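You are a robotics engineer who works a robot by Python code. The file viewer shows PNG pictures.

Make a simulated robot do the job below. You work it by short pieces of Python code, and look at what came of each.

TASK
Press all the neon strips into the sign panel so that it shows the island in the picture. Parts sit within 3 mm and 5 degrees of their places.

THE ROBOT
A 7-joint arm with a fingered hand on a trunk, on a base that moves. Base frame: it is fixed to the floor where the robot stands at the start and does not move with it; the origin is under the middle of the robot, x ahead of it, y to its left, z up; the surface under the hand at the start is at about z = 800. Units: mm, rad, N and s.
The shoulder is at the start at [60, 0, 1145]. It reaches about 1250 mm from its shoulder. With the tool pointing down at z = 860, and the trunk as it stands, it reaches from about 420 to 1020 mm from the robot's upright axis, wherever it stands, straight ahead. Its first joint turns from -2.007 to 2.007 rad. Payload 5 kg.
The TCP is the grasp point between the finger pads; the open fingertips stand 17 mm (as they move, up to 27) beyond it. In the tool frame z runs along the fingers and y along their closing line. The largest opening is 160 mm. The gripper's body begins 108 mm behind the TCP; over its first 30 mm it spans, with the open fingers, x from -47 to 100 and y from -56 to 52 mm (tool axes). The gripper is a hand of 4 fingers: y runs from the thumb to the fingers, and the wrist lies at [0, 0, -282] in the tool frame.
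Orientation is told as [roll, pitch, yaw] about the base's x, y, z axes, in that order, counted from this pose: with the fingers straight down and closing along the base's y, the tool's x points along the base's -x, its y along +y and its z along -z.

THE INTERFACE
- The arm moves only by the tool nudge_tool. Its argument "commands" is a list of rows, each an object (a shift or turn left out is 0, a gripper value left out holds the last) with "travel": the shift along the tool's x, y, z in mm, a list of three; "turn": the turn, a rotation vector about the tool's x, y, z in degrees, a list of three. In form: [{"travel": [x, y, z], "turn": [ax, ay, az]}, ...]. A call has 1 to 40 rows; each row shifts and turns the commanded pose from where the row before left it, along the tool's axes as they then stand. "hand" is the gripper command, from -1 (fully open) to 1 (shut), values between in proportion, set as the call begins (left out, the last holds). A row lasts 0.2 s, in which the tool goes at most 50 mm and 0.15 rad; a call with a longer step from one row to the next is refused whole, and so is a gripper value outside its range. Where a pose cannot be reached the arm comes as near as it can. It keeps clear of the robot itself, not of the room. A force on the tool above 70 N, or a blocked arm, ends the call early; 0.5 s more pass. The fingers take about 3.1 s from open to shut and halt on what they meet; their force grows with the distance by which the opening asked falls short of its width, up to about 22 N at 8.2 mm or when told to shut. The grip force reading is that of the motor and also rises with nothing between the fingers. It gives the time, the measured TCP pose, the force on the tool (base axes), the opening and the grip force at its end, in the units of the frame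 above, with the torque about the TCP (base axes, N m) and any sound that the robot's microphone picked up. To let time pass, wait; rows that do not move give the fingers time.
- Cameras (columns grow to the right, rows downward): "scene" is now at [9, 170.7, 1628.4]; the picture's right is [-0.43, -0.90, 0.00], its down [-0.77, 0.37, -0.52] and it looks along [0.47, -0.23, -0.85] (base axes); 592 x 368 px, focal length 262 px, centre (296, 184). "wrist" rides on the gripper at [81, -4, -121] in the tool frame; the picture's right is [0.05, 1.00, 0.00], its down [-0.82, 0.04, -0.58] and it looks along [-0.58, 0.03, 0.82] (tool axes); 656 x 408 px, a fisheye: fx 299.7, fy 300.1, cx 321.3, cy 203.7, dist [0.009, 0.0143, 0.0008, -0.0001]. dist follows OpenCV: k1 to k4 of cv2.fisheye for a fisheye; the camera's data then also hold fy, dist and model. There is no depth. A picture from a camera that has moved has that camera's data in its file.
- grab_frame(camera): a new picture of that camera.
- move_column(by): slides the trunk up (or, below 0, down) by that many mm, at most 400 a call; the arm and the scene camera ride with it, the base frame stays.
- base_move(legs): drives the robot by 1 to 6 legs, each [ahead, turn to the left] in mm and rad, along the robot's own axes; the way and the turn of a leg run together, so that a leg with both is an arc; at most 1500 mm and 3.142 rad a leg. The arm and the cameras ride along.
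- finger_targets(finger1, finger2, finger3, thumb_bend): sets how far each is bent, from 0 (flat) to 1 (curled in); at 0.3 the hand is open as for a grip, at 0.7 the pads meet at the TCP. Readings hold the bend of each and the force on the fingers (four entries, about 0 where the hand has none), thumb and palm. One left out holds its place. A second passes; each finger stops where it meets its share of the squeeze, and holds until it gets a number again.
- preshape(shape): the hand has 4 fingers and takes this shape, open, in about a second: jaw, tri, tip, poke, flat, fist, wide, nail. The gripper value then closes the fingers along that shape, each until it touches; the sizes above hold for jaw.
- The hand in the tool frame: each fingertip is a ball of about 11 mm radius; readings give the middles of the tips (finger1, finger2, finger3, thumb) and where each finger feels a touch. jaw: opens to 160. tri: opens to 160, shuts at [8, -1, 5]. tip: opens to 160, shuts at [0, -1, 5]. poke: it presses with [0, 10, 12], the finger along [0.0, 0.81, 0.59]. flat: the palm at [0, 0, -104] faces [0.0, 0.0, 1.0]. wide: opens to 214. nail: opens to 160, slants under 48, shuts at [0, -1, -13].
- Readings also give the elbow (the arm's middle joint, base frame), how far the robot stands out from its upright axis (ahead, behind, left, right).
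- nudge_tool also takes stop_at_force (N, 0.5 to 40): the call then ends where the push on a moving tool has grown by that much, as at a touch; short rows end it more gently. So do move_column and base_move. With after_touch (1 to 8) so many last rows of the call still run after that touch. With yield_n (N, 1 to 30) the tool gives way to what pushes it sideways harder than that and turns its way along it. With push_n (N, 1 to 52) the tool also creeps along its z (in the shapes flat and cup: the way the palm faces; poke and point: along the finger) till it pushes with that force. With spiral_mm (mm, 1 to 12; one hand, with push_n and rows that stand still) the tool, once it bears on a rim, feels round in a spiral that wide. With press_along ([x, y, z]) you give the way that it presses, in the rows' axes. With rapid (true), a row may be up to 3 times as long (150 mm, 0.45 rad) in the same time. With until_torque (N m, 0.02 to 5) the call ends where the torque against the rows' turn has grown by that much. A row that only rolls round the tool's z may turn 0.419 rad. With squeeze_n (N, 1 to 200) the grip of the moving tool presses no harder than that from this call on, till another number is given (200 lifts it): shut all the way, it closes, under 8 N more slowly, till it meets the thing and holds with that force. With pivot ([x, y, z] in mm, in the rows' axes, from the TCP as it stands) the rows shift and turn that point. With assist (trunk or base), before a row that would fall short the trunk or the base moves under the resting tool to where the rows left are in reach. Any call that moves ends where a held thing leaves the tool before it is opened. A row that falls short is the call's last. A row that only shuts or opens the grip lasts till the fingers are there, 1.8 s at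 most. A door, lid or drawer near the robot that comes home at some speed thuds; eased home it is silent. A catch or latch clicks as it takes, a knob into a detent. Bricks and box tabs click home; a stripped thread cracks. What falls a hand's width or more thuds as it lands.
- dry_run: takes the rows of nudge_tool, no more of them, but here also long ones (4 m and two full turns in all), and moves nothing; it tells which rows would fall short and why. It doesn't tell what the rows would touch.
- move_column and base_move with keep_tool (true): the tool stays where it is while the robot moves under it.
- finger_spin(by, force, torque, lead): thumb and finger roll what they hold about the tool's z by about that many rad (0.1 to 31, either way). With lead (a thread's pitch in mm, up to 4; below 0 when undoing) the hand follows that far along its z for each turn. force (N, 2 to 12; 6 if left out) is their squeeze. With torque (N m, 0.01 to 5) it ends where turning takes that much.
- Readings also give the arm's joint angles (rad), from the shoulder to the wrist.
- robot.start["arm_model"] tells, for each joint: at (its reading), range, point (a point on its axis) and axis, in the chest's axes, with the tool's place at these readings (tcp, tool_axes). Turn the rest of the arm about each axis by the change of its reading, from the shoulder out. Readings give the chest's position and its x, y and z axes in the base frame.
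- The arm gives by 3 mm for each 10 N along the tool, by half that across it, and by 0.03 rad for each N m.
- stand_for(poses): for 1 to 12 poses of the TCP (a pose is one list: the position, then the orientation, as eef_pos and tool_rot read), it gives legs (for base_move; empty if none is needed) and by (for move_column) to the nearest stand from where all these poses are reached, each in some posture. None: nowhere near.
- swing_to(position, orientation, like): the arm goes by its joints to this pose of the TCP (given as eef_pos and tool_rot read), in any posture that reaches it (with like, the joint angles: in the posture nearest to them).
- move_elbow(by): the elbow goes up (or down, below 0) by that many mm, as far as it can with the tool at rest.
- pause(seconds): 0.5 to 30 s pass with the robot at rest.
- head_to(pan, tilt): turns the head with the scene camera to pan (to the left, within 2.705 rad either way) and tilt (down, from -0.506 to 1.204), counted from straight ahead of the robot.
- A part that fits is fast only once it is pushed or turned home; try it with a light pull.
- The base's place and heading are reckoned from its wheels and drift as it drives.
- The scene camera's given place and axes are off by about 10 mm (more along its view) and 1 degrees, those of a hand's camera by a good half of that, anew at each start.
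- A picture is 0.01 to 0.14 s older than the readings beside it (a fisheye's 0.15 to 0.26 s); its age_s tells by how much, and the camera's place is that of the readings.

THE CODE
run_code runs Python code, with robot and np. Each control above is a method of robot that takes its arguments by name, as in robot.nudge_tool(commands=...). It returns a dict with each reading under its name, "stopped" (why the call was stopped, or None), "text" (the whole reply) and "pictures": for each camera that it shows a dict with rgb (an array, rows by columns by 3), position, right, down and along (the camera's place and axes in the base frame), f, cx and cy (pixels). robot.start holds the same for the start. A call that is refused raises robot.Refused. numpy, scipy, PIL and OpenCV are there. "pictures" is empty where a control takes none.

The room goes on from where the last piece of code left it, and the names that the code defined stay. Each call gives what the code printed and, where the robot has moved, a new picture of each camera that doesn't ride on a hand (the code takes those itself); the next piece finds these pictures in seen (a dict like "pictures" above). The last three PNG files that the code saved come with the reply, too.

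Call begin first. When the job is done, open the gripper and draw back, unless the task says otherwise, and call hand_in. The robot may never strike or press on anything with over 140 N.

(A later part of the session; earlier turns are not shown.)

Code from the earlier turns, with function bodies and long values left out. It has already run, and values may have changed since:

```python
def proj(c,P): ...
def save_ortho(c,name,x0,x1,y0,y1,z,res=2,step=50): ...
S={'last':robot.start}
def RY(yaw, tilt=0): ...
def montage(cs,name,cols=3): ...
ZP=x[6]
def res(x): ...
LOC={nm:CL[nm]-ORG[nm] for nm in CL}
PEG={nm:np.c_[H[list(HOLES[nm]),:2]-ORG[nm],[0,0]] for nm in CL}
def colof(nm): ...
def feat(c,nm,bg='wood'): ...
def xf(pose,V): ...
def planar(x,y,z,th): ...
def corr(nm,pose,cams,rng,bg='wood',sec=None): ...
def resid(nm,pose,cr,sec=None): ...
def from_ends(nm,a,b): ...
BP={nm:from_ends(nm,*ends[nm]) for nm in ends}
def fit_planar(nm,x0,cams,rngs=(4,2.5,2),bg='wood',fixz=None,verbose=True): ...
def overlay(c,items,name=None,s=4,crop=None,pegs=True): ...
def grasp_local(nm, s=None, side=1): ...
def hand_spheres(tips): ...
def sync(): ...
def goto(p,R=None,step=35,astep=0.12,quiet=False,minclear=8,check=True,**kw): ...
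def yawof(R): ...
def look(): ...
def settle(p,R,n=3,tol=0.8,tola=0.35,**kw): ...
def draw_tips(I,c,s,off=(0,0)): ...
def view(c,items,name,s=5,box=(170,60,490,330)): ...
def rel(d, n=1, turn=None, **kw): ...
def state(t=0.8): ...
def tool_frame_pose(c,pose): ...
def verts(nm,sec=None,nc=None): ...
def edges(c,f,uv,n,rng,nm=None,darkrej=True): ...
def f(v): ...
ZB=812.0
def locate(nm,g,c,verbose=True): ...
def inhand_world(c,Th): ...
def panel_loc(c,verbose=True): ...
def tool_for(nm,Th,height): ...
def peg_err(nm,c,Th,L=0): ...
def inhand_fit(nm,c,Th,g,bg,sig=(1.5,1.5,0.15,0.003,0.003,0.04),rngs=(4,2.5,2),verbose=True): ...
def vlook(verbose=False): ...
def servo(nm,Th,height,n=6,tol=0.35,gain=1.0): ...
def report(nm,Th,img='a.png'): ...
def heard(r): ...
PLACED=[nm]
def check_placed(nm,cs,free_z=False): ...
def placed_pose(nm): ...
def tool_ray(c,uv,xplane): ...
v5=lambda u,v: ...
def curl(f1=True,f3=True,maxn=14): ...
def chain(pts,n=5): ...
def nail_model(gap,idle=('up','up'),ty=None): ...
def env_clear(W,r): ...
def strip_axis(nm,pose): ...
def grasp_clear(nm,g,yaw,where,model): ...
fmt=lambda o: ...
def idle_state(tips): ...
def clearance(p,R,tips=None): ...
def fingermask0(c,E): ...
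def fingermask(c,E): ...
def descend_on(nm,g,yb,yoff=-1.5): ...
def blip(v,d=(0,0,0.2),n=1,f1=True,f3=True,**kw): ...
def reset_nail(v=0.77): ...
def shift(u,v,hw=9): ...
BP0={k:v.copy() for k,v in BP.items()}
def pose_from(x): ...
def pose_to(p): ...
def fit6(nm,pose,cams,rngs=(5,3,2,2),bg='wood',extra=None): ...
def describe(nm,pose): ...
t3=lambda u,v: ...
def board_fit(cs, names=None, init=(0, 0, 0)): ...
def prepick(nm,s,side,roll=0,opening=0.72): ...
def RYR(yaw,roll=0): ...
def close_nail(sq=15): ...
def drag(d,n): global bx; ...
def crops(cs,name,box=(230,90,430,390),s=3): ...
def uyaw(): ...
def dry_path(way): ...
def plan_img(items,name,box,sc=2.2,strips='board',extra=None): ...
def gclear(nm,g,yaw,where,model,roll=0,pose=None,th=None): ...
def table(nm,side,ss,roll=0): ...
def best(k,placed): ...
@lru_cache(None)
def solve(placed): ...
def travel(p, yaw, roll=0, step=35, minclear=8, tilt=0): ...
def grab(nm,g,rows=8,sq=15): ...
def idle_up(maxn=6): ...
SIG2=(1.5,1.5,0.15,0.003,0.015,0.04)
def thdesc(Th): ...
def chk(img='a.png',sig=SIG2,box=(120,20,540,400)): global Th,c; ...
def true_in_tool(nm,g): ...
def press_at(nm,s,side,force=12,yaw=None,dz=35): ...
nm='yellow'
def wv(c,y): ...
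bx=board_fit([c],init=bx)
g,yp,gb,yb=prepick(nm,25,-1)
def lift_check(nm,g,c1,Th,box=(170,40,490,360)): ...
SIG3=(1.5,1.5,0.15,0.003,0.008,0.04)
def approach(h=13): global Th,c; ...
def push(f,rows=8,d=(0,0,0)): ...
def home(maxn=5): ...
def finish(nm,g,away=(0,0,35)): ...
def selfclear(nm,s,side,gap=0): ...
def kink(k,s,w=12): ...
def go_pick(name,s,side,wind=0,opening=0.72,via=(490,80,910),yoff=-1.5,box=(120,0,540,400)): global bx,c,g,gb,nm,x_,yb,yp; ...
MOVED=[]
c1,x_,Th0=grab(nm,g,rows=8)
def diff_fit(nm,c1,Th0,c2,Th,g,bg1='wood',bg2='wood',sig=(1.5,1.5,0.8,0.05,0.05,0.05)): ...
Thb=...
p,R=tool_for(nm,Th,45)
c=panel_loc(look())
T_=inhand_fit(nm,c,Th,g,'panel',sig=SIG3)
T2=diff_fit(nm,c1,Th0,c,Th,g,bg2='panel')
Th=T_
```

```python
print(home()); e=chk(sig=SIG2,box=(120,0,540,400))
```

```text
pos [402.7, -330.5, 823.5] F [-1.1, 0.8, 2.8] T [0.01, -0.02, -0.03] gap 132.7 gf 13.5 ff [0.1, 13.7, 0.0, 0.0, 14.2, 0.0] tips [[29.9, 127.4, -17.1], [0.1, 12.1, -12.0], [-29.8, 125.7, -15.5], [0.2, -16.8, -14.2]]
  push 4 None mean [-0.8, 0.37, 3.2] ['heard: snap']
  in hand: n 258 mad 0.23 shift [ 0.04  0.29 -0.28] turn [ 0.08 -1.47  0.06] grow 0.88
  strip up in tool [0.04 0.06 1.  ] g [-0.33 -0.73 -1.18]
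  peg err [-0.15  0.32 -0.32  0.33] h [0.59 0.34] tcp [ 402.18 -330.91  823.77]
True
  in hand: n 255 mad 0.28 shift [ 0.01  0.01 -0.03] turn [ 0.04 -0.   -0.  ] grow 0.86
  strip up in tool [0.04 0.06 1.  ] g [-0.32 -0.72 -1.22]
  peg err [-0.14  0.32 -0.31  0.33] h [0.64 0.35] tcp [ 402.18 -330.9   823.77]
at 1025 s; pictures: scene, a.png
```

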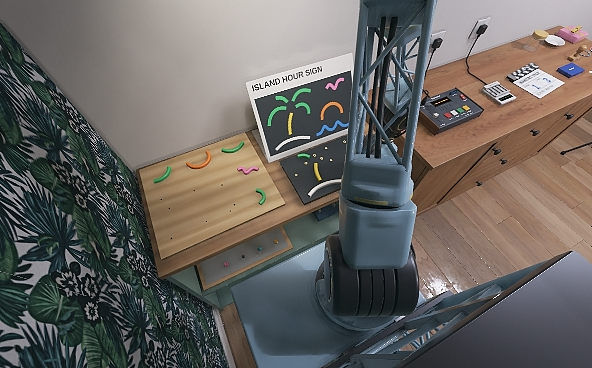

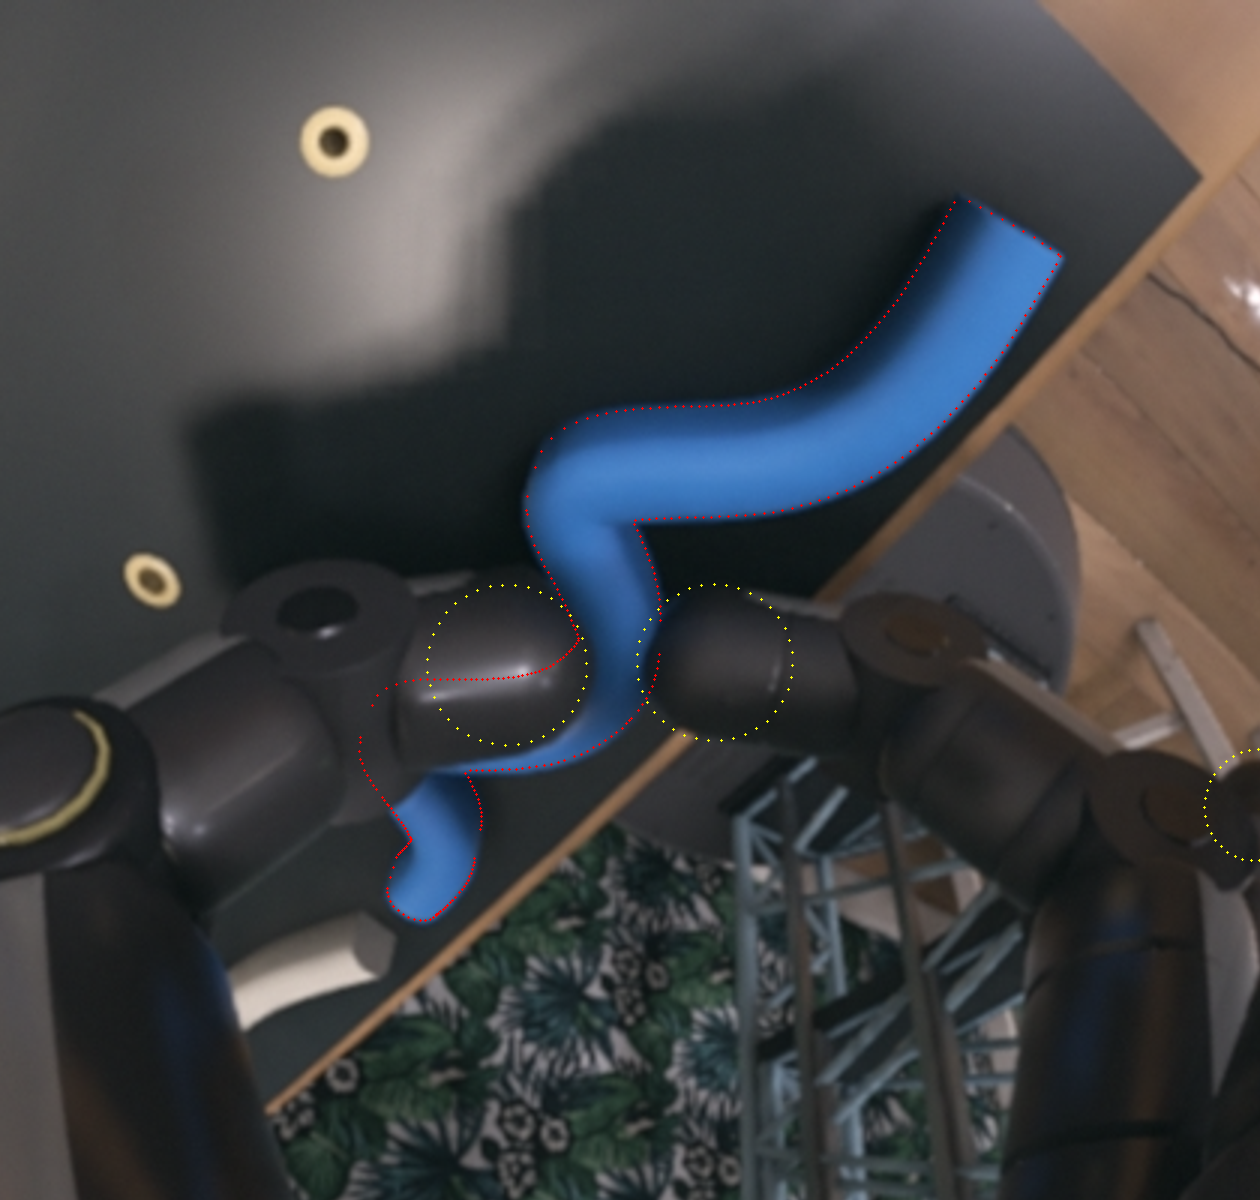

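```python
finish(nm,g,away=(20,10,45))
```

```text
pos [402.0, -330.2, 822.4] F [-1.0, 0.7, 11.7] T [-0.04, -0.06, -0.04] gap 132.8 gf 16.7 ff [0.1, 16.3, 0.0, 0.0, 17.2, 0.0] tips [[29.9, 127.4, -17.1], [0.2, 12.4, -13.1], [-29.8, 125.7, -15.5], [0.3, -17.8, -14.0]]
  push 11 None mean [-1.02, 0.97, 11.36] []
   pull [-0.78, 0.65, 6.51] []   pull [-0.17, 2.5, 6.23] []   pull [-0.53, 0.54, 0.36] []   pull [-2.17, 3.58, 0.48] []   pull [-1.97, 2.06, -1.66] []   pull [-0.44, 2.28, -4.36] []
  strip in tool [ 0.06 -0.88 -0.72]
  pos [402.9, -331.2, 825.1] F [0.0, -0.2, 2.0] T [-0.02, 0.03, -0.01] gap 22.8 gf 0.0 ff [0.0, 1.4, 0.0, 0.1, 0.1, 0.1] tips [[29.8, 125.1, -15.3], [-0.4, 21.9, -12.1], [-30.3, 124.1, -13.8], [0.3, -23.3, -13.5]]
  rings [5, 6, 7, 10, 11, 12, 15, 16] rms 0.07 corr [0.64 0.12 0.43] [-0.01  0.    0.03]
gsmall offset [0.66 1.66] dz 0.00 turn -0.71 n [112]
white offset [-0.4  2.6] dz 0.00 turn 0.04 n [245]
yellow offset [-1.34 -1.87] dz 0.00 turn -6.64 n [20]
blue offset [-0.52  0.17] dz 0.00 turn 0.10 n [356]
at 1042 s; pictures: scene, a.png
```

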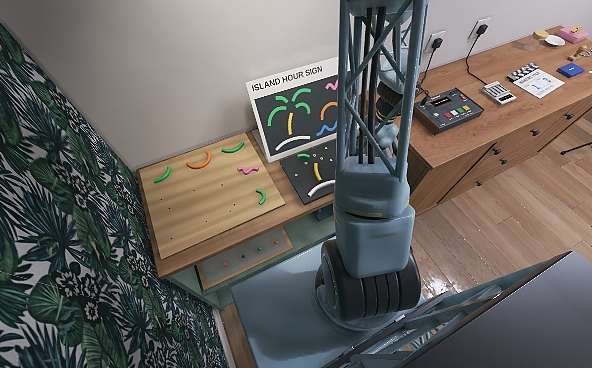

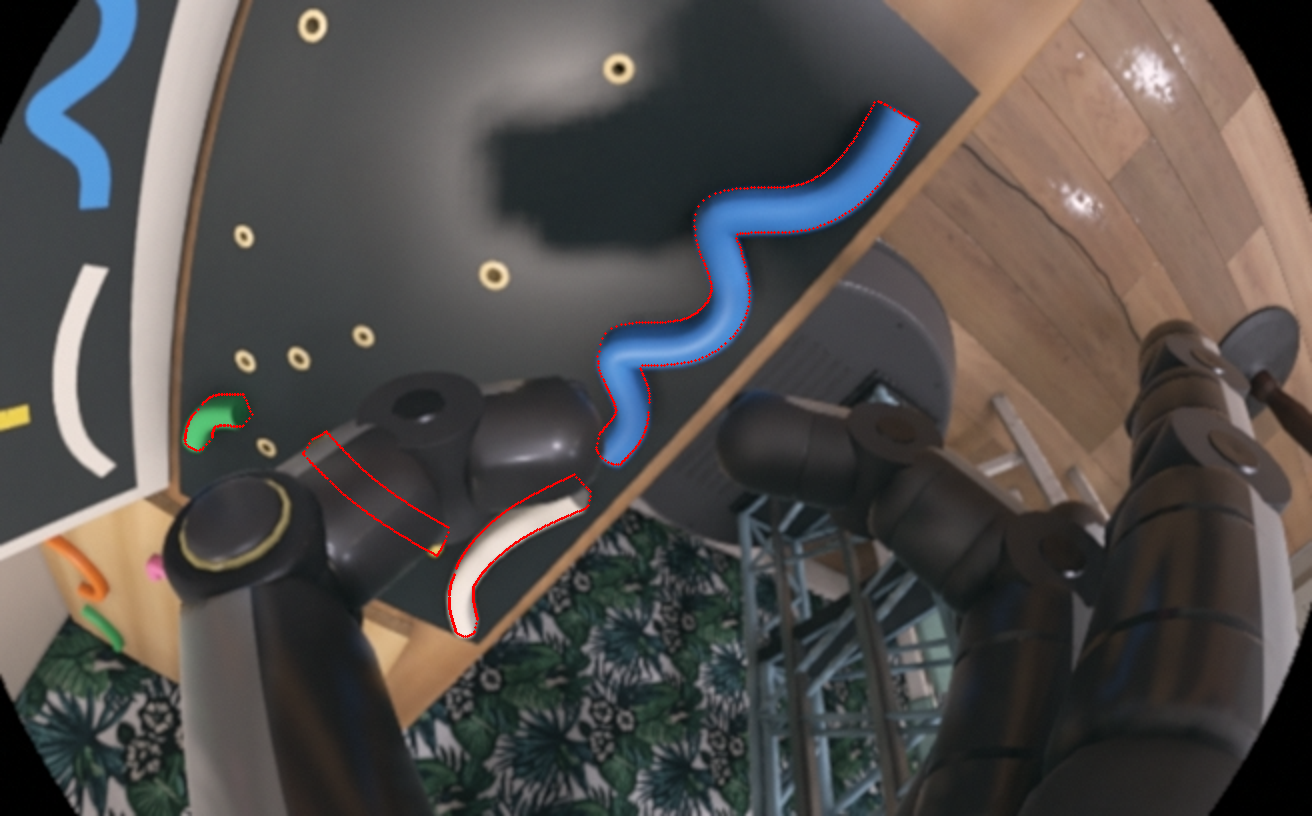

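```python
sync(); rel([10,0,15],2)
travel([470,-100,920],-200)
travel([480,80,920],-90)
cs=[]
for p,y in (([470,290,900],-90),([440,220,890],-90),([410,200,880],-180),([450,130,890],90-360+90)):
    try:
        travel(p,y); cs.append(look())
    except Exception as ex: print(ex)
montage(cs,'a.png',cols=2)
save_ortho(cs[1],'b.png',380,700,100,430,ZB,res=3)
```

```text
at [471.5, -99.9, 919.1] uyaw -200.2 q [-0.229, 0.36, -0.511, 2.407, 0.387, 0.447, 1.316] None
at [483.6, 80.8, 917.4] uyaw -90.4 q [-0.204, 0.335, -0.01, 2.386, -0.014, 0.424, 0.213] None
at [474.0, 292.2, 898.1] uyaw -90.1 q [-0.616, 0.466, 0.0, 2.21, -0.014, 0.473, 0.63] None
at [441.5, 220.7, 888.6] uyaw -90.0 q [-0.51, 0.407, 0.016, 2.37, -0.005, 0.368, 0.527] None
at [408.2, 201.2, 880.1] uyaw -180.3 q [-0.848, 0.41, -0.365, 2.466, 0.478, 0.325, 1.63] None
at [449.4, 128.4, 889.5] uyaw -180.1 q [-0.66, 0.398, -0.382, 2.443, 0.445, 0.358, 1.459] None
at 1059 s; pictures: scene, a.png, b.png
```

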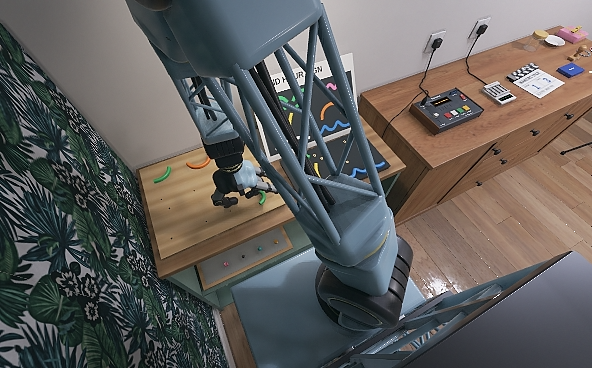

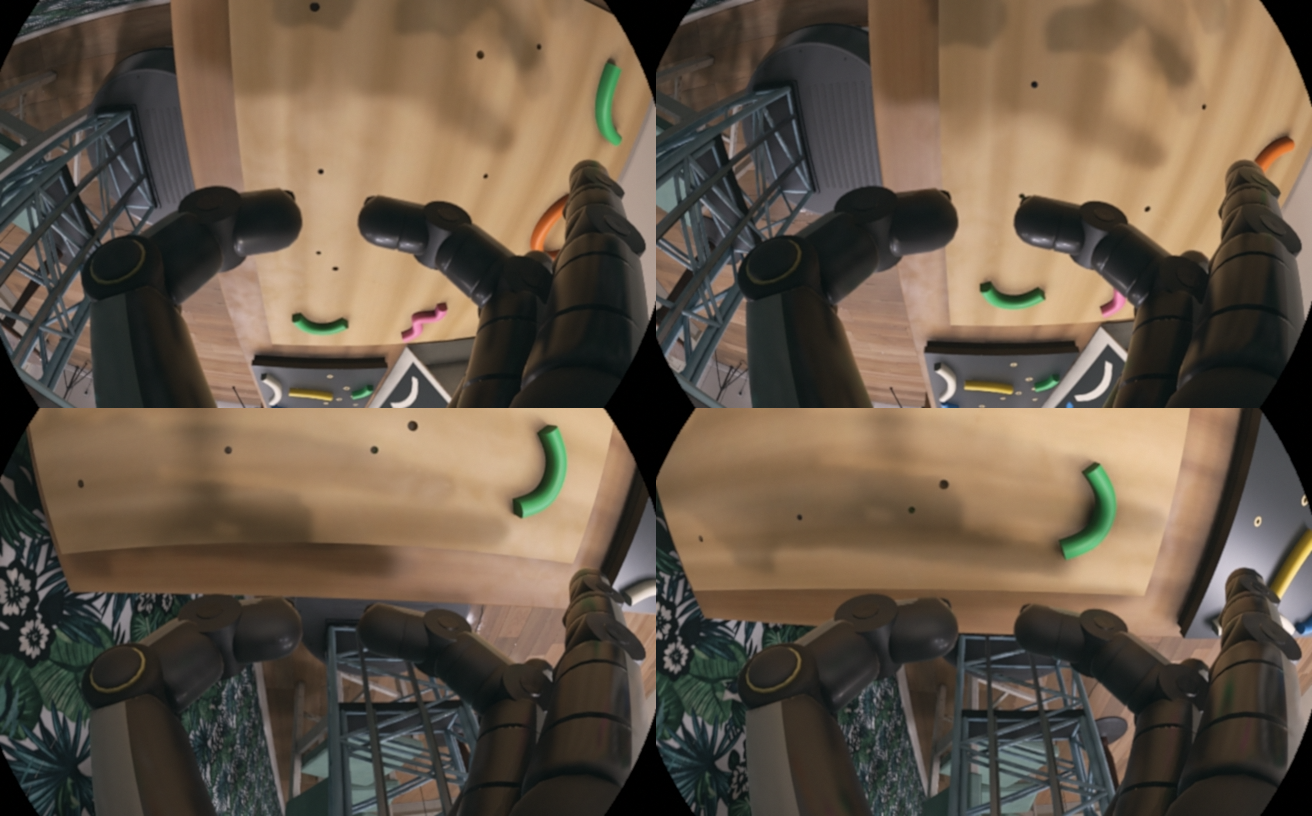

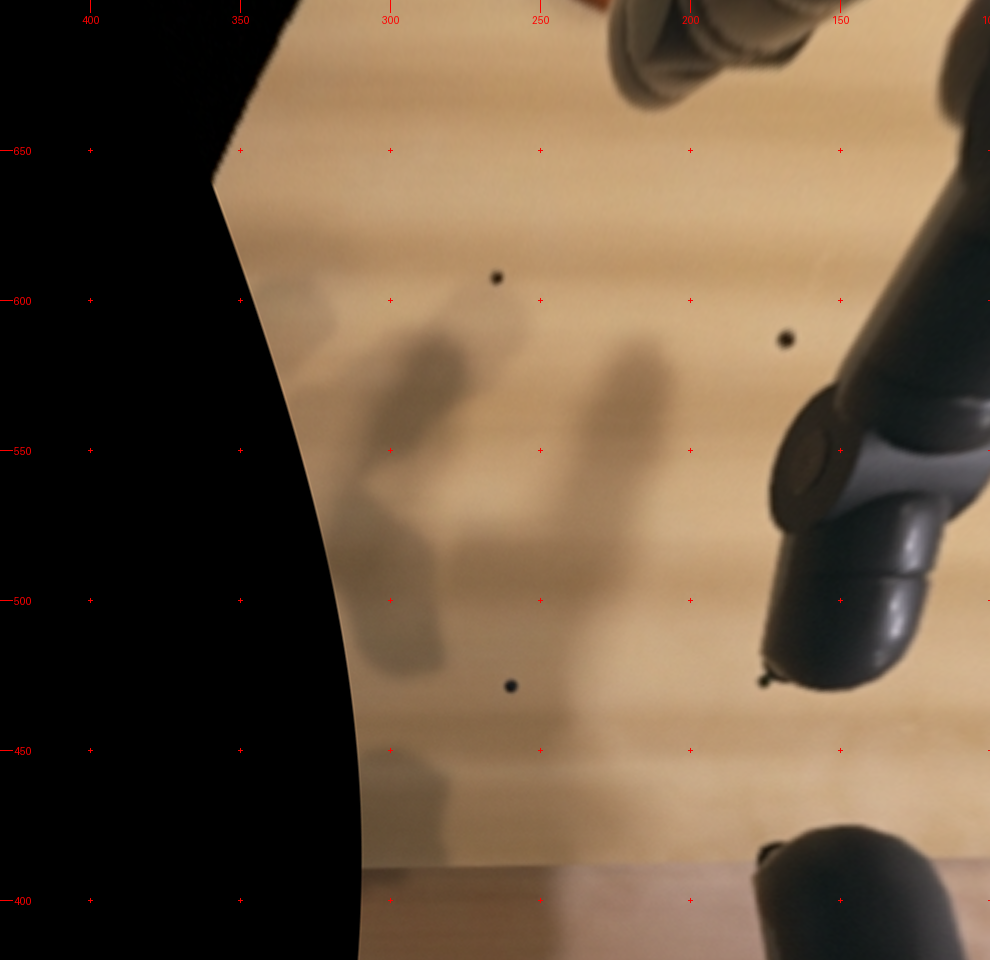

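```python
from scipy import ndimage as ndi
def find_hole(c,P,search=6,res=5):
    X,Y=np.meshgrid(np.arange(-search-5,search+5.01,1/res),np.arange(-search-5,search+5.01,1/res),indexing='ij')
    Q=np.c_[P[0]+X.ravel(),P[1]+Y.ravel(),np.full(X.size,ZB)]; uv=proj(c,Q)
    if uv.min()<1 or uv[:,0].max()>654 or uv[:,1].max()>406: return None
    im=ndi.map_coordinates(c['rgb'][...,0].astype(float),[uv[:,1],uv[:,0]],order=3).reshape(X.shape)
    bg=np.median(im); d=ndi.gaussian_filter(im,res*0.8); m=(np.abs(X)<search)&(np.abs(Y)<search)
    i=np.argmin(np.where(m,d,1e9)); cx,cy=X.ravel()[i],Y.ravel()[i]
    rr=np.hypot(X-cx,Y-cy); bg=np.median(im[(rr>4.2)&(rr<5.2)]); lo=im[rr<0.8].mean()
    if lo>0.6*bg or np.percentile(im[(rr>4.2)&(rr<5.2)],5)<0.7*bg: return None
    w=np.clip((bg-im)/(bg-lo),0,1)*(rr<4.2); w2=np.clip(w-0.2,0,1)
    return np.array([P[0]+(w2*X).sum()/w2.sum(),P[1]+(w2*Y).sum()/w2.sum(),2*np.sqrt((w>0.5).sum()/res**2/np.pi)])
HB={'gs_small':(473,176),'gs_big':(486,153),'bl_small':(471.5,260),'bl_big':(463,376),'wh_big':(587,168),'wh_small':(607.5,264),'ye_big':(575,358),'ye_small':(623,376)}
for k,P in HB.items():
    o=[find_hole(c_,P) for c_ in cs]; o=np.array([v for v in o if v is not None]); print(k,o.round(1).tolist())
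    if len(o): HB[k]=o[:,:2].mean(0)
for c_ in cs:
    out=[]
    for y in (20,100,176,260,376):
        xs=np.arange(400,425,0.2); ys=np.arange(y-6,y+6,1.); X,Y=np.meshgrid(xs,ys); uv=proj(c_,np.c_[X.ravel(),Y.ravel(),np.full(X.size,ZB)])
        if uv.min()<1 or uv[:,0].max()>654 or uv[:,1].max()>406 or fingermask(c_,uv[::7]).any(): continue
        pr=ndi.map_coordinates(c_['rgb'][...,1].astype(float),[uv[:,1],uv[:,0]],order=3).reshape(X.shape).mean(0)
        out.append((y,round(xs[np.argmax(ndi.gaussian_filter1d(pr,3,order=1))],1)))
    print(out)
```

```text
gs_small [[473.1, 175.1, 4.0], [473.7, 174.4, 4.3], [472.7, 175.4, 4.3]]
gs_big [[490.2, 154.1, 4.8], [490.9, 153.3, 5.8], [489.7, 154.3, 5.8]]
bl_small [[471.6, 259.6, 3.8], [471.3, 259.8, 4.0], [472.1, 259.2, 4.3], [471.1, 260.0, 4.0]]
bl_big [[463.2, 374.9, 5.7], [461.9, 375.8, 5.2]]
wh_big [[587.0, 168.1, 5.1]]
wh_small [[608.2, 264.2, 3.9], [607.5, 264.5, 3.8]]
ye_big [[575.3, 358.4, 5.5]]
ye_small [[623.5, 375.4, 3.9]]
[(20, np.float64(416.2)), (100, np.float64(414.6)), (260, np.float64(411.6))]
[(20, np.float64(415.8)), (100, np.float64(414.6)), (260, np.float64(411.6))]
[(20, np.float64(416.8)), (100, np.float64(415.6)), (176, np.float64(413.8)), (260, np.float64(412.2)), (376, np.float64(410.2))]
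[(20, np.float64(415.6)), (260, np.float64(411.2)), (376, np.float64(409.0))]
at 1059 s; pictures: none, as the robot has not moved
```

```python
def nail_model(gap,idle=('up','up'),ty=None):
    fy=10+gap/2; th=-13.5-gap/2
    if ty is not None: fy,th=ty
    P=chain([(0,fy,-11.7,10.5),(0,fy+26.5,-17.5,10.5),(0,63+0.55*(fy-12),-51,12.5),(0,42,-104,14)])
    P+=chain([(0,th,-14,12.5),(0,th-23.5,-19.2,12.5),(0,-64+0.55*(th+17),-55,17),(0,-40,-115,18)])
    for x_,m in zip((30,-30),idle):
        if m=='up': P+=chain([(x_,125,-15,10.5),(x_,112,-31,10.5),(x_,84,-67,12.5),(x_,42,-104,14)])
        if m=='droop': P+=chain([(x_,125,-15,10.5),(x_,114,-7,10.5),(x_,102,-27,10.5),(x_,78,-62,12.5),(x_,42,-104,14)])
        if m=='curl': P+=chain([(x_,-26,-53,10.5),(x_,-6,-36,10.5),(x_,38,-46,12.5),(x_,42,-104,14)])
    for x_ in(-33,0,33):
        for y_ in(-40,38):
            for z_ in(-122,-155): P.append([x_,y_,z_,17])
    P+= [[80,-6,-115,22],[0,0,-200,48],[0,0,-240,58],[0,0,-282,72],[0,0,-330,66]]
    return np.array(P,float)
Md=nail_model(23,('droop','droop')); Mu=nail_model(20); Mo=nail_model(23)
save_ortho(cs[3],'a.png',360,540,-90,110,ZB,res=5,step=25)
bx=board_fit(cs,names=[k for k in BP0 if k not in PLACED+MOVED],init=bx)
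def pclear(nm,bp,s,side,model,roll=0):
    g_,yp_=grasp_local(nm,s,side); pose=planar(*bp); o=gclear(nm,g_,yp_,'board',model,roll,pose=pose,th=bp[3])
    R=RYR(yp_+bp[3],roll); p=xf(pose,np.r_[g_,0])-R@np.array([0,-1.7,-2]); W=model[:,:3]@R.T+p
    o['panel']=(np.sqrt(np.maximum(np.maximum(382-W[:,0],W[:,0]-586.5),0)**2+np.maximum(W[:,1]+60.5,0)**2+np.maximum(W[:,2]-ZP-np.where(W[:,1]<-75,12,0),0)**2)-model[:,3]).min()
    return o,p,(yp_+bp[3]+180)%360-180
table('gmid',1,range(30,76,5)); table('gmid',-1,range(20,36,3)); table('glong',-1,range(20,60,5))
```

```text
board shift [-0.73 -1.68  0.26] mad 0.54 {'orange': 251, 'pink': 276, 'gmid': 197, 'gcurl': 485}
gmid 1 30 yp -63 yb 138 PICK {'back': 5} PLACE {'card': -12, 'gcurl': -6}
gmid 1 35 yp -70 yb 131 PICK {} PLACE {'card': -12, 'gcurl': -7}
gmid 1 40 yp -77 yb 124 PICK {} PLACE {'card': -12, 'gcurl': -7}
gmid 1 45 yp -84 yb 117 PICK {} PLACE {'card': -12, 'gcurl': -7}
gmid 1 50 yp -90 yb 111 PICK {} PLACE {'card': -12, 'gcurl': -7}
gmid 1 55 yp -97 yb 104 PICK {} PLACE {'card': -12, 'gcurl': -7}
gmid 1 60 yp -103 yb 98 PICK {} PLACE {'card': -12, 'gcurl': -7}
gmid 1 65 yp -108 yb 93 PICK {} PLACE {'card': -12, 'gcurl': -7}
gmid 1 70 yp -112 yb 89 PICK {} PLACE {'card': -12, 'gcurl': -7}
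gmid 1 75 yp -114 yb 86 PICK {} PLACE {'card': -12, 'gcurl': -6}
gmid -1 20 yp 132 yb -28 PICK {'left': -7, 'back': -14} PLACE {'orange': -9, 'gcurl': -6}
gmid -1 23 yp 128 yb -31 PICK {'left': -6, 'back': -18} PLACE {'orange': -7, 'gcurl': -6}
gmid -1 26 yp 124 yb -36 PICK {'left': -5, 'back': -22} PLACE {'orange': -7, 'gcurl': -6}
gmid -1 29 yp 119 yb -40 PICK {'left': -2, 'back': -26} PLACE {'card': 5, 'orange': -7, 'gcurl': -6}
gmid -1 32 yp 114 yb -45 PICK {'left': 1, 'back': -30} PLACE {'card': 2, 'orange': -9, 'gcurl': -7}
gmid -1 35 yp 110 yb -49 PICK {'left': 4, 'back': -32} PLACE {'card': -1, 'orange': -9, 'gcurl': -7}
glong -1 20 yp -100 yb 51 PICK {} PLACE {'card': -11, 'gsmall': -10}
glong -1 25 yp -94 yb 57 PICK {} PLACE {'card': -11, 'gsmall': -10}
glong -1 30 yp -86 yb 65 PICK {} PLACE {'card': -11, 'gsmall': -9}
glong -1 35 yp -78 yb 73 PICK {'pink': 0} PLACE {'card': -11, 'gsmall': -2}
glong -1 40 yp -71 yb 80 PICK {'back': 7, 'card': 7, 'pink': -13} PLACE {'card': -11, 'gsmall': 7}
glong -1 45 yp -65 yb 86 PICK {'back': 6, 'card': 1, 'pink': -15} PLACE {'card': -11}
glong -1 50 yp -59 yb 92 PICK {'back': 6, 'card': -3, 'pink': -15} PLACE {'card': -10}
glong -1 55 yp -53 yb 98 PICK {'back': 6, 'card': -7, 'pink': -6} PLACE {'card': -10}
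at 1059 s; pictures: a.png
```

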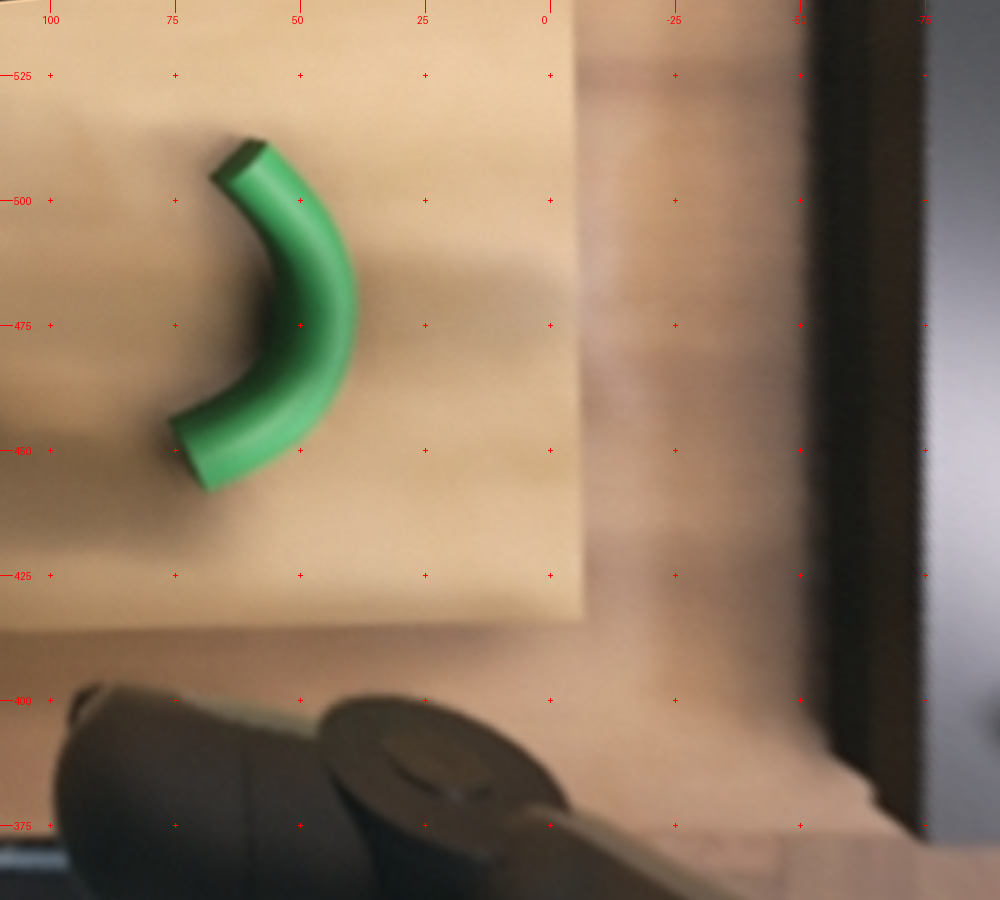

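```python
CO=np.array([416.,-6.5]); EX=np.array([1,0.016]); EY=np.array([-0.016,1])
def corner_pose(nm,th,m=5.0):
    # pegs m outside the front and right edges, belly inward
    Rz=planar(0,0,0,th)[0][:2,:2]; Q=PEG[nm][:,:2]@Rz.T
    i=np.argmin(Q@EX); j=1-i
    t=np.linalg.solve(np.array([EX,EY]),[CO@EX-m-Q[i]@EX,CO@EY-m-Q[j]@EY]); return np.array([t[0],t[1],ZB,th])
for th in (5,15,25,35,45,55):
    bp=corner_pose('gmid',th); print('th',th,bp.round(1),'pegs',xf(planar(*bp),PEG['gmid'])[:,:2].round(0).tolist(),'com',xf(planar(*bp),np.r_[LOC['gmid'].mean(0),0])[:2].round(0))
    for s in (35,45,55,65):
        o,p,y=pclear('gmid',bp,s,1,Mo); print('    set',s,p[:2].round(0),'%.0f'%y,fmt(o))
    for s in (23,28):
        o,p,y=pclear('gmid',bp,s,-1,Md); print('    get',s,p[:2].round(0),'%.0f'%y,fmt(o))
def hole_pose(nm,hole,ang,k=1):
    d=PEG[nm][1-k,:2]-PEG[nm][k,:2]; th=ang-np.degrees(np.arctan2(d[1],d[0])); Rz=planar(0,0,0,th)[0][:2,:2]
    t=np.array(hole)-Rz@PEG[nm][k,:2]; return np.array([t[0],t[1],ZB,(th+180)%360-180])
for hn in ('gs_small','bl_small'):
  for ang in (172,181,190):
    bp=hole_pose('glong',HB[hn],ang); print(hn,ang,bp.round(1),'pegs',xf(planar(*bp),PEG['glong'])[:,:2].round(0).tolist())
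    o,p,y=pclear('glong',bp,30,-1,Mo); print('    set',30,p[:2].round(0),'%.0f'%y,fmt(o))
    for s in (45,50):
        o,p,y=pclear('glong',bp,s,1,Md); print('    get',s,p[:2].round(0),'%.0f'%y,fmt(o))
```

```text
th 5 [418.7  17.7 812.    5. ] pegs [[410.0, 47.0], [427.0, -11.0]] com [424.  19.]
    set 35 [429.  29.] -65 {'gcurl': -7}
    set 45 [432.  19.] -79 {'gcurl': 5}
    set 55 [433.   8.] -92 {}
    set 65 [432.  -2.] -103 {'panel': -10}
    get 23 [420.  37.] 133 {'gcurl': -8}
    get 28 [423.  33.] 126 {'gcurl': -8}
th 15 [423.6  15.9 812.   15. ] pegs [[410.0, 43.0], [437.0, -11.0]] com [428.  19.]
    set 35 [432.  29.] -55 {'gcurl': -8}
    set 45 [437.  19.] -69 {'gcurl': -2}
    set 55 [440.   9.] -82 {}
    set 65 [440.  -1.] -93 {}
    get 23 [421.  35.] 143 {'gcurl': -7, 'panel': -7}
    get 28 [425.  32.] 136 {'gcurl': -8, 'panel': 1}
th 25 [428.2  13.3 812.   25. ] pegs [[410.0, 38.0], [446.0, -11.0]] com [432.  17.]
    set 35 [434.  27.] -45 {'gcurl': -8}
    set 45 [441.  19.] -59 {'gcurl': -6}
    set 55 [445.  10.] -72 {'pink': 2}
    set 65 [447.  -1.] -83 {}
    get 23 [423.  32.] 153 {'gcurl': -4, 'panel': -10}
    get 28 [427.  29.] 146 {'gcurl': -7, 'panel': -10}
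th 35 [432.3  10.  812.   35. ] pegs [[410.0, 31.0], [454.0, -11.0]] com [436.  14.]
    set 35 [436.  25.] -35 {'gcurl': -8}
    set 45 [444.  18.] -49 {'gcurl': -8}
    set 55 [450.   9.] -62 {'gcurl': 3}
    set 65 [453.  -0.] -73 {'pink': 3}
    get 23 [424.  27.] 163 {'gcurl': 0, 'panel': -10}
    get 28 [428.  25.] 156 {'gcurl': -6, 'panel': -10}
th 45 [435.7   6.  812.   45. ] pegs [[411.0, 23.0], [461.0, -11.0]] com [438.  11.]
    set 35 [437.  21.] -25 {'gcurl': -7}
    set 45 [446.  16.] -39 {'gcurl': -8}
    set 55 [453.   8.] -52 {'gcurl': -2}
    set 65 [458.  -1.] -63 {'pink': -5}
    get 23 [424.  21.] 173 {'gcurl': 7, 'panel': -10}
    get 28 [429.  20.] 166 {'gcurl': -2, 'panel': -10}
th 55 [438.3   1.4 812.   55. ] pegs [[411.0, 14.0], [466.0, -11.0]] com [440.   7.]
    set 35 [437.  17.] -15 {'gcurl': -5}
    set 45 [446.  13.] -29 {'gcurl': -8}
    set 55 [455.   7.] -42 {'gcurl': -5}
    set 65 [462.  -1.] -53 {'pink': 6}
    get 23 [424.  14.] -177 {'panel': -10}
    get 28 [429.  14.] 176 {'gcurl': 6, 'panel': -10}
gs_small 172 [ 440.2  179.6  812.  -127.2] pegs [[407.0, 184.0], [473.0, 175.0]]
    set 30 [418. 171.] 146 {}
    get 45 [433. 169.] -12 {}
    get 50 [438. 168.] -6 {}
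gs_small 181 [ 439.9  174.4  812.  -118.2] pegs [[407.0, 174.0], [473.0, 175.0]]
    set 30 [419. 163.] 155 {}
    get 45 [434. 163.] -3 {}
    get 50 [439. 163.] 3 {}
gs_small 190 [ 440.4  169.2  812.  -109.2] pegs [[408.0, 163.0], [473.0, 175.0]]
    set 30 [422. 154.] 164 {}
    get 45 [437. 157.] 6 {}
    get 50 [442. 157.] 12 {}
bl_small 172 [ 438.6  264.3  812.  -127.2] pegs [[406.0, 269.0], [472.0, 260.0]]
    set 30 [416. 256.] 146 {}
    get 45 [431. 254.] -12 {}
    get 50 [436. 253.] -6 {}
bl_small 181 [ 438.2  259.1  812.  -118.2] pegs [[405.0, 258.0], [472.0, 260.0]]
    set 30 [417. 247.] 155 {}
    get 45 [433. 247.] -3 {}
    get 50 [438. 247.] 3 {}
bl_small 190 [ 438.7  253.9  812.  -109.2] pegs [[406.0, 248.0], [472.0, 260.0]]
    set 30 [420. 239.] 164 {}
    get 45 [435. 241.] 6 {}
    get 50 [440. 242.] 12 {}
at 1059 s; pictures: none, as the robot has not moved
```

```python
nm='glong'; g,yp,gb,yb=prepick(nm,30,-1)
sync(); travel([490,120,910],-175); travel([520,130,910],yb)
reset_nail(0.74)
r=travel(gb+[-25,0,70],yb); print(r['stands out'],clearance(gb,RY(yb)))
c=look(); x_,gt=locate(nm,g,c); bx=board_fit([c],names=[k for k in BP0 if k not in PLACED+MOVED],init=bx); g,yp,gb,yb=prepick(nm,30,-1)
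r=goto(gb+[0,0,55],RY(yb),step=6); print(r['stands out'])
c=look(); overlay(c,[(k,planar(*BP[k])) for k in BP if k not in PLACED],'a.png',s=2)
```

```text
glong grasp [723.66  92.32 812.  ] yawp -86.3 yawb 64.7 pick {} place {'card': -11, 'gsmall': -9}
at [490.8, 121.2, 913.8] uyaw -175.2 q [-0.641, 0.393, -0.415, 2.353, 0.368, 0.454, 1.408] None
at [520.7, 131.2, 910.5] uyaw 64.8 q [0.283, 0.492, 0.653, 2.278, -0.6, 0.543, -1.861] None
at [698.6, 94.8, 882.3] uyaw 64.6 q [0.305, 0.759, 0.606, 1.848, -0.628, 0.738, -2.042] None
[787.0, 310.0, 350.0, 350.0] {'left': np.float64(273.6449586544729), 'back': np.float64(8.051206506348535), 'card': np.float64(20.773504410351734)}
  pose [732.57  73.96 812.   151.09] grasp point in tool [ -8.36 -20.25  69.99]
  board shift [-1.43  2.   -0.05] mad 0.38 {'orange': 278, 'pink': 152, 'gmid': 209, 'gcurl': 51, 'glong': 179}
glong grasp [722.33  95.33 812.  ] yawp -86.3 yawb 64.4 pick {} place {'card': -11, 'gsmall': -9}
t 1079.9 pos [719.8, 93.3, 869.4] rot [0.0, -0.005, 1.125] F [-0.2, 0.8, -0.1] T [0.01, 0.0, -0.05] gap 21.8 gf 0.0 stop None {}
[808.0, 310.0, 350.0, 350.0]
at 1080 s; pictures: scene, a.png
```

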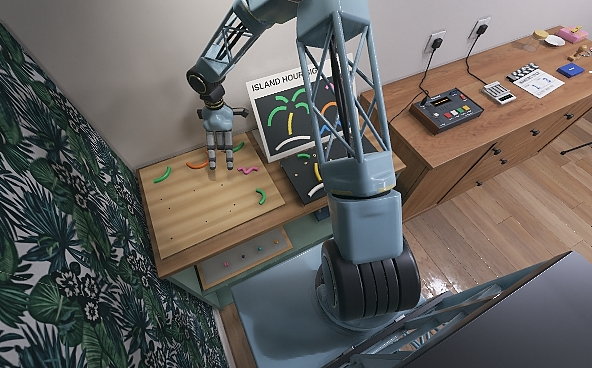

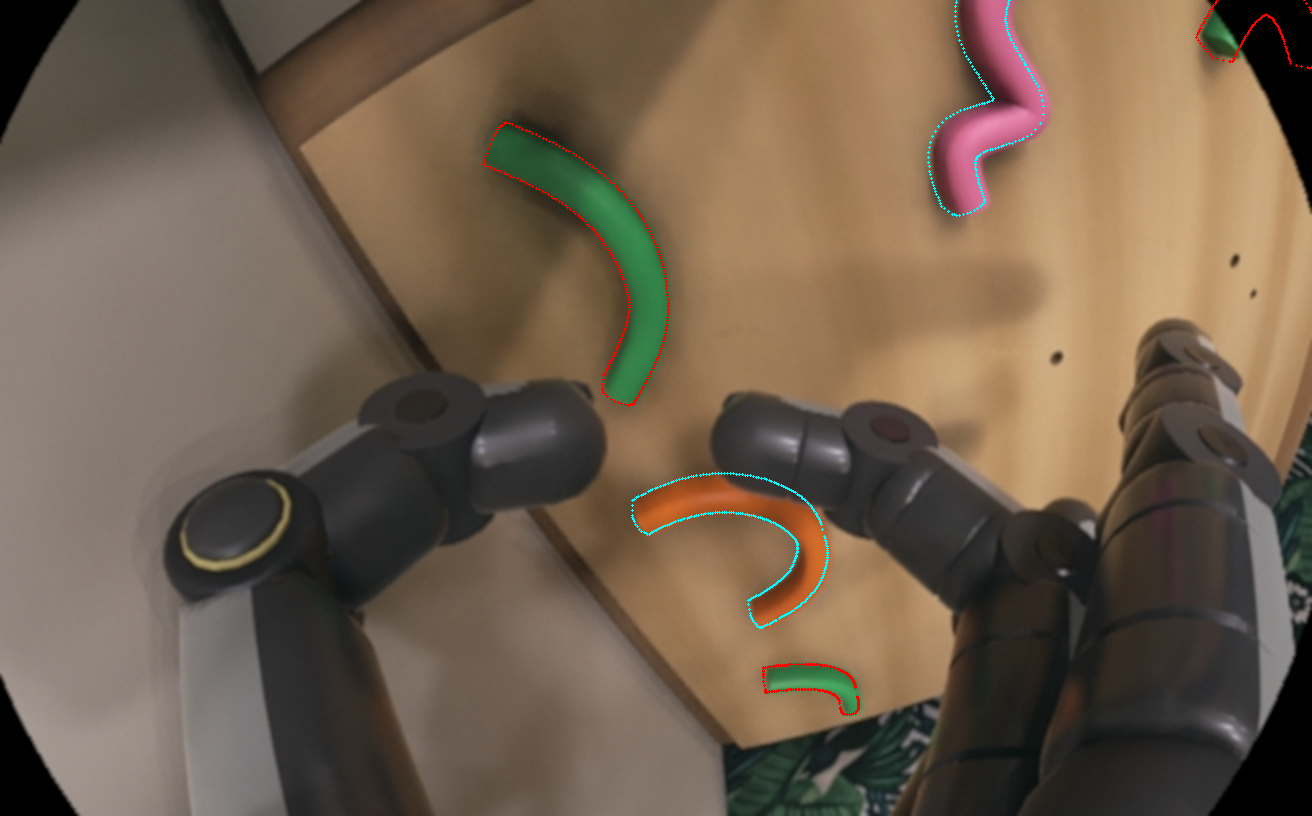

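```python
c,x_=descend_on(nm,g,yb,yoff=-1.5); print(S['last']['stands out'])
view(c,[(nm,planar(*x_))],'a.png',s=3,box=(120,0,540,400))
```

```text
pose [731.53  74.73 812.   151.23] grasp point in tool [-0.72 -1.05 56.92]
  pose [731.97  74.34 812.   151.16] grasp point in tool [-1.45 -2.08 30.95]
  pose [732.39  75.57 812.   150.06] grasp point in tool [-0.74  0.25 15.67]
  pose [730.94  74.35 812.   151.09] grasp point in tool [ 1.1  -1.88 14.3 ]
  pose [730.97  74.33 812.   151.11] grasp point in tool [ 1.11 -1.92 14.29]
  pos [721.2, 95.5, 813.1] F [-0.3, -0.6, 0.8] T [-0.01, -0.01, 0.02] gap 21.8 gf 0.1 ff [0.1, 0.0, 0.0, 0.0, 0.0, 0.1] tips [[30.0, 125.2, -16.1], [-0.5, 20.4, -11.8], [-29.8, 121.9, -11.7], [0.1, -23.9, -14.4]]
  pose [732.25  74.12 812.   151.1 ] grasp point in tool [ 1.08 -1.67  1.05]
  pos [721.7, 95.0, 809.4] F [0.0, -0.8, 4.7] T [-0.03, -0.03, 0.01] gap 20.9 gf 0.0 ff [0.0, 2.1, 0.0, 0.0, 2.1, 0.1] tips [[30.0, 125.2, -16.1], [-0.5, 20.4, -11.8], [-29.8, 121.9, -11.7], [0.2, -22.9, -14.0]]
[None, [-0.4, 17.6, -1.0], None, [-0.1, -22.4, -1.4]]
  pose [731.75  74.   812.   151.24] grasp point in tool [ 0.87 -1.12 -1.88]
[808.0, 310.0, 350.0, 350.0]
at 1090 s; pictures: scene, a.png
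```

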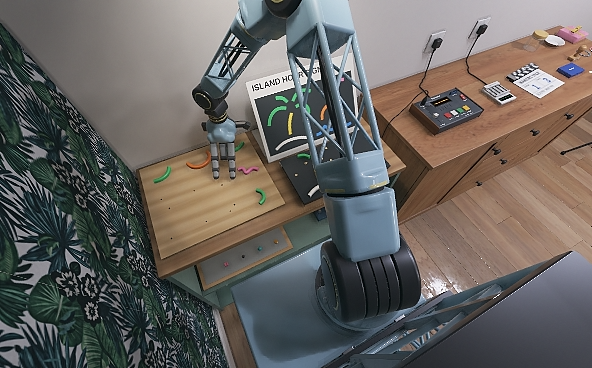

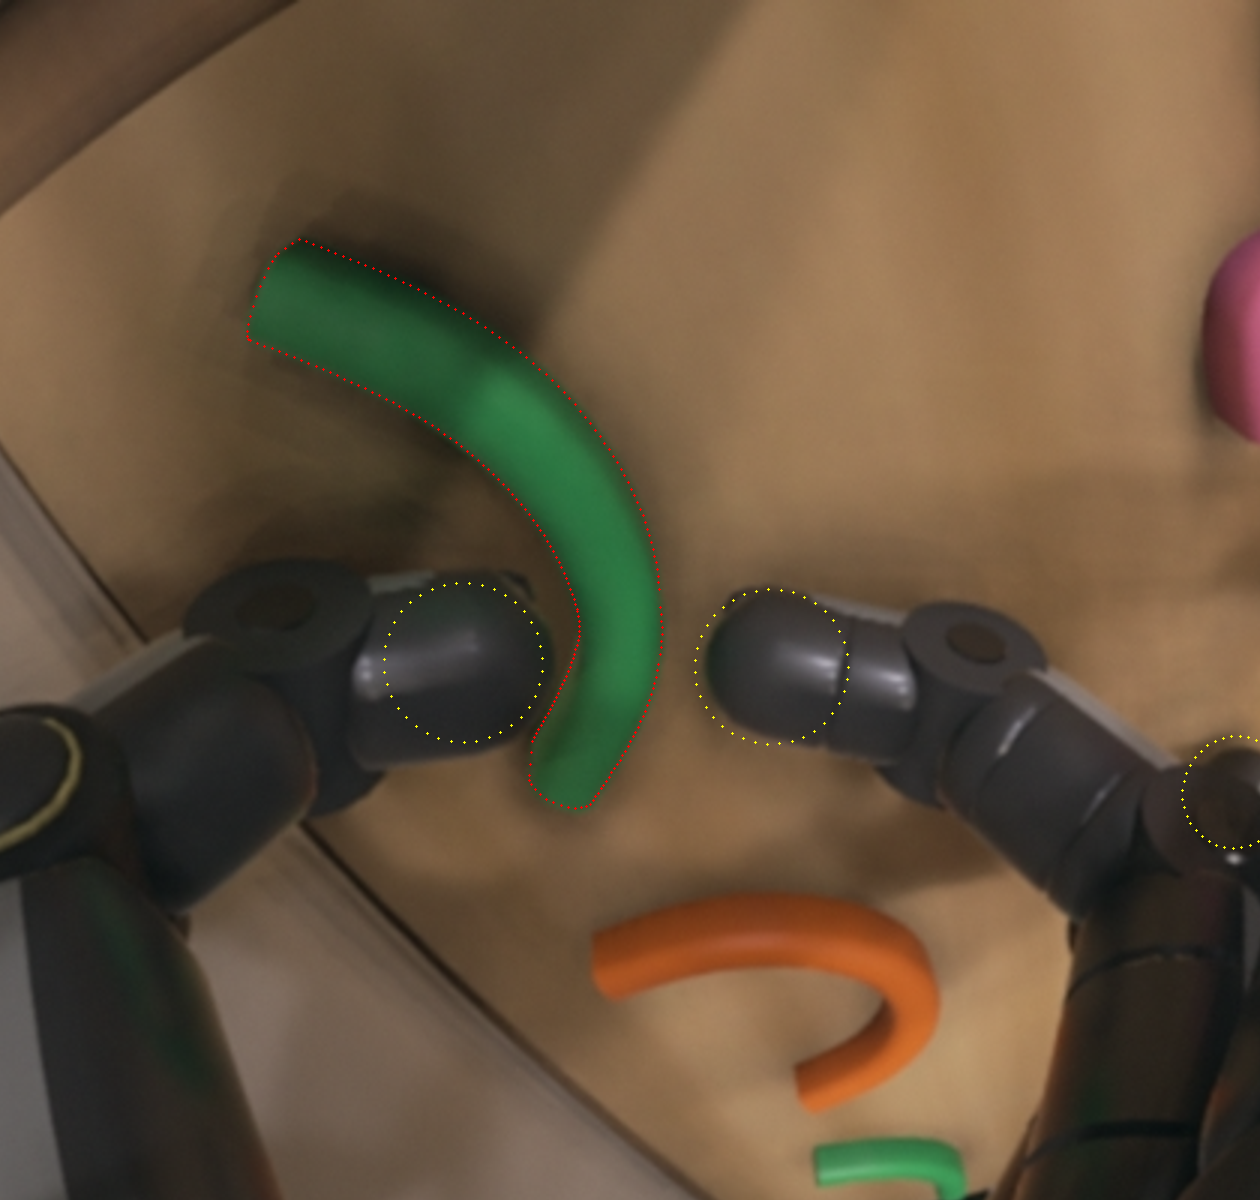

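```python
c0=c; x0_=x_.copy()
c1,x_,Th0=grab(nm,g,rows=7); print(S['last'].get('touch'))
Th=lift_check(nm,g,c1,Th0,box=(150,30,480,350))
c2=S['c']; Th=diff_fit(nm,c1,Th0,c2,Th,g); thdesc(Th)
def hole_cal(nm,x_,cs):
    out=[]
    for k in (0,1):
        P=xf(planar(*x_),PEG[nm][k]); o=[find_hole(c_,P,search=4) for c_ in cs]; o=[v for v in o if v is not None]
        if o:
            o=np.array(o); loc=(np.c_[o[:,:2],np.full(len(o),ZB)]-planar(*x_)[1])@planar(*x_)[0]
            print('  peg',k,'hole-model (strip frame)',(loc-PEG[nm][k])[:,:2].round(2).tolist(),'d',o[:,2].round(1))
sync(); rel([-25,0,15],3); c3=look(); rel([-15,0,15],3); c4=look()
hole_cal(nm,(x_+x0_)/2,[c2,c3,c4])
```

```text
closed: gap 5.1 ff [4.8, 9.3, 3.7, 0.0, 13.0, 0.1] tips [[30.1, 114.5, -5.1], [0.1, 10.7, -12.5], [-30.2, 112.8, -6.4], [0.6, -18.0, -14.5]] F [-1.2, -0.5, 6.8] None
  pose [732.06  74.81 812.   152.09] grasp point in tool [ 1.1  -2.08 -0.22]
[[29.8, 111.6, 3.9], [1.6, 2.9, -7.6], [-30.4, 111.6, 4.8], [-0.2, -9.1, -7.2]]
None [-0.3, 0.2, -0.4] [0.0, 11.8, 0.0, 0.1, 12.2, 0.0]
idle 5 [0.03, 0.74, 0.0, 0.58] [[29.1, 121.4, -12.8], [0.1, 10.7, -12.5], [-29.7, 127.0, -16.8], [0.6, -18.0, -14.5]] [0.0, 11.8, 0.0, 0.0, 12.2, 0.0] 11.7
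  in hand: n 176 mad 0.21 shift [-0.24  0.11 -0.03] turn [ 0.01 -0.17  0.19] grow 0.73
  strip up in tool [-0.   -0.03  1.  ] g [ 0.84 -1.96 -0.26]
  diff n 173 mad 0.14 shift [-0.08  0.2   0.59] turn [ 0.34 -0.34 -0.58] +- [0.41 0.34 0.16] grow 0.16
  strip up in tool [-0.01 -0.04  1.  ] g [ 0.97 -1.92  0.37]
at 1104 s; pictures: scene, a.png, b.png
```

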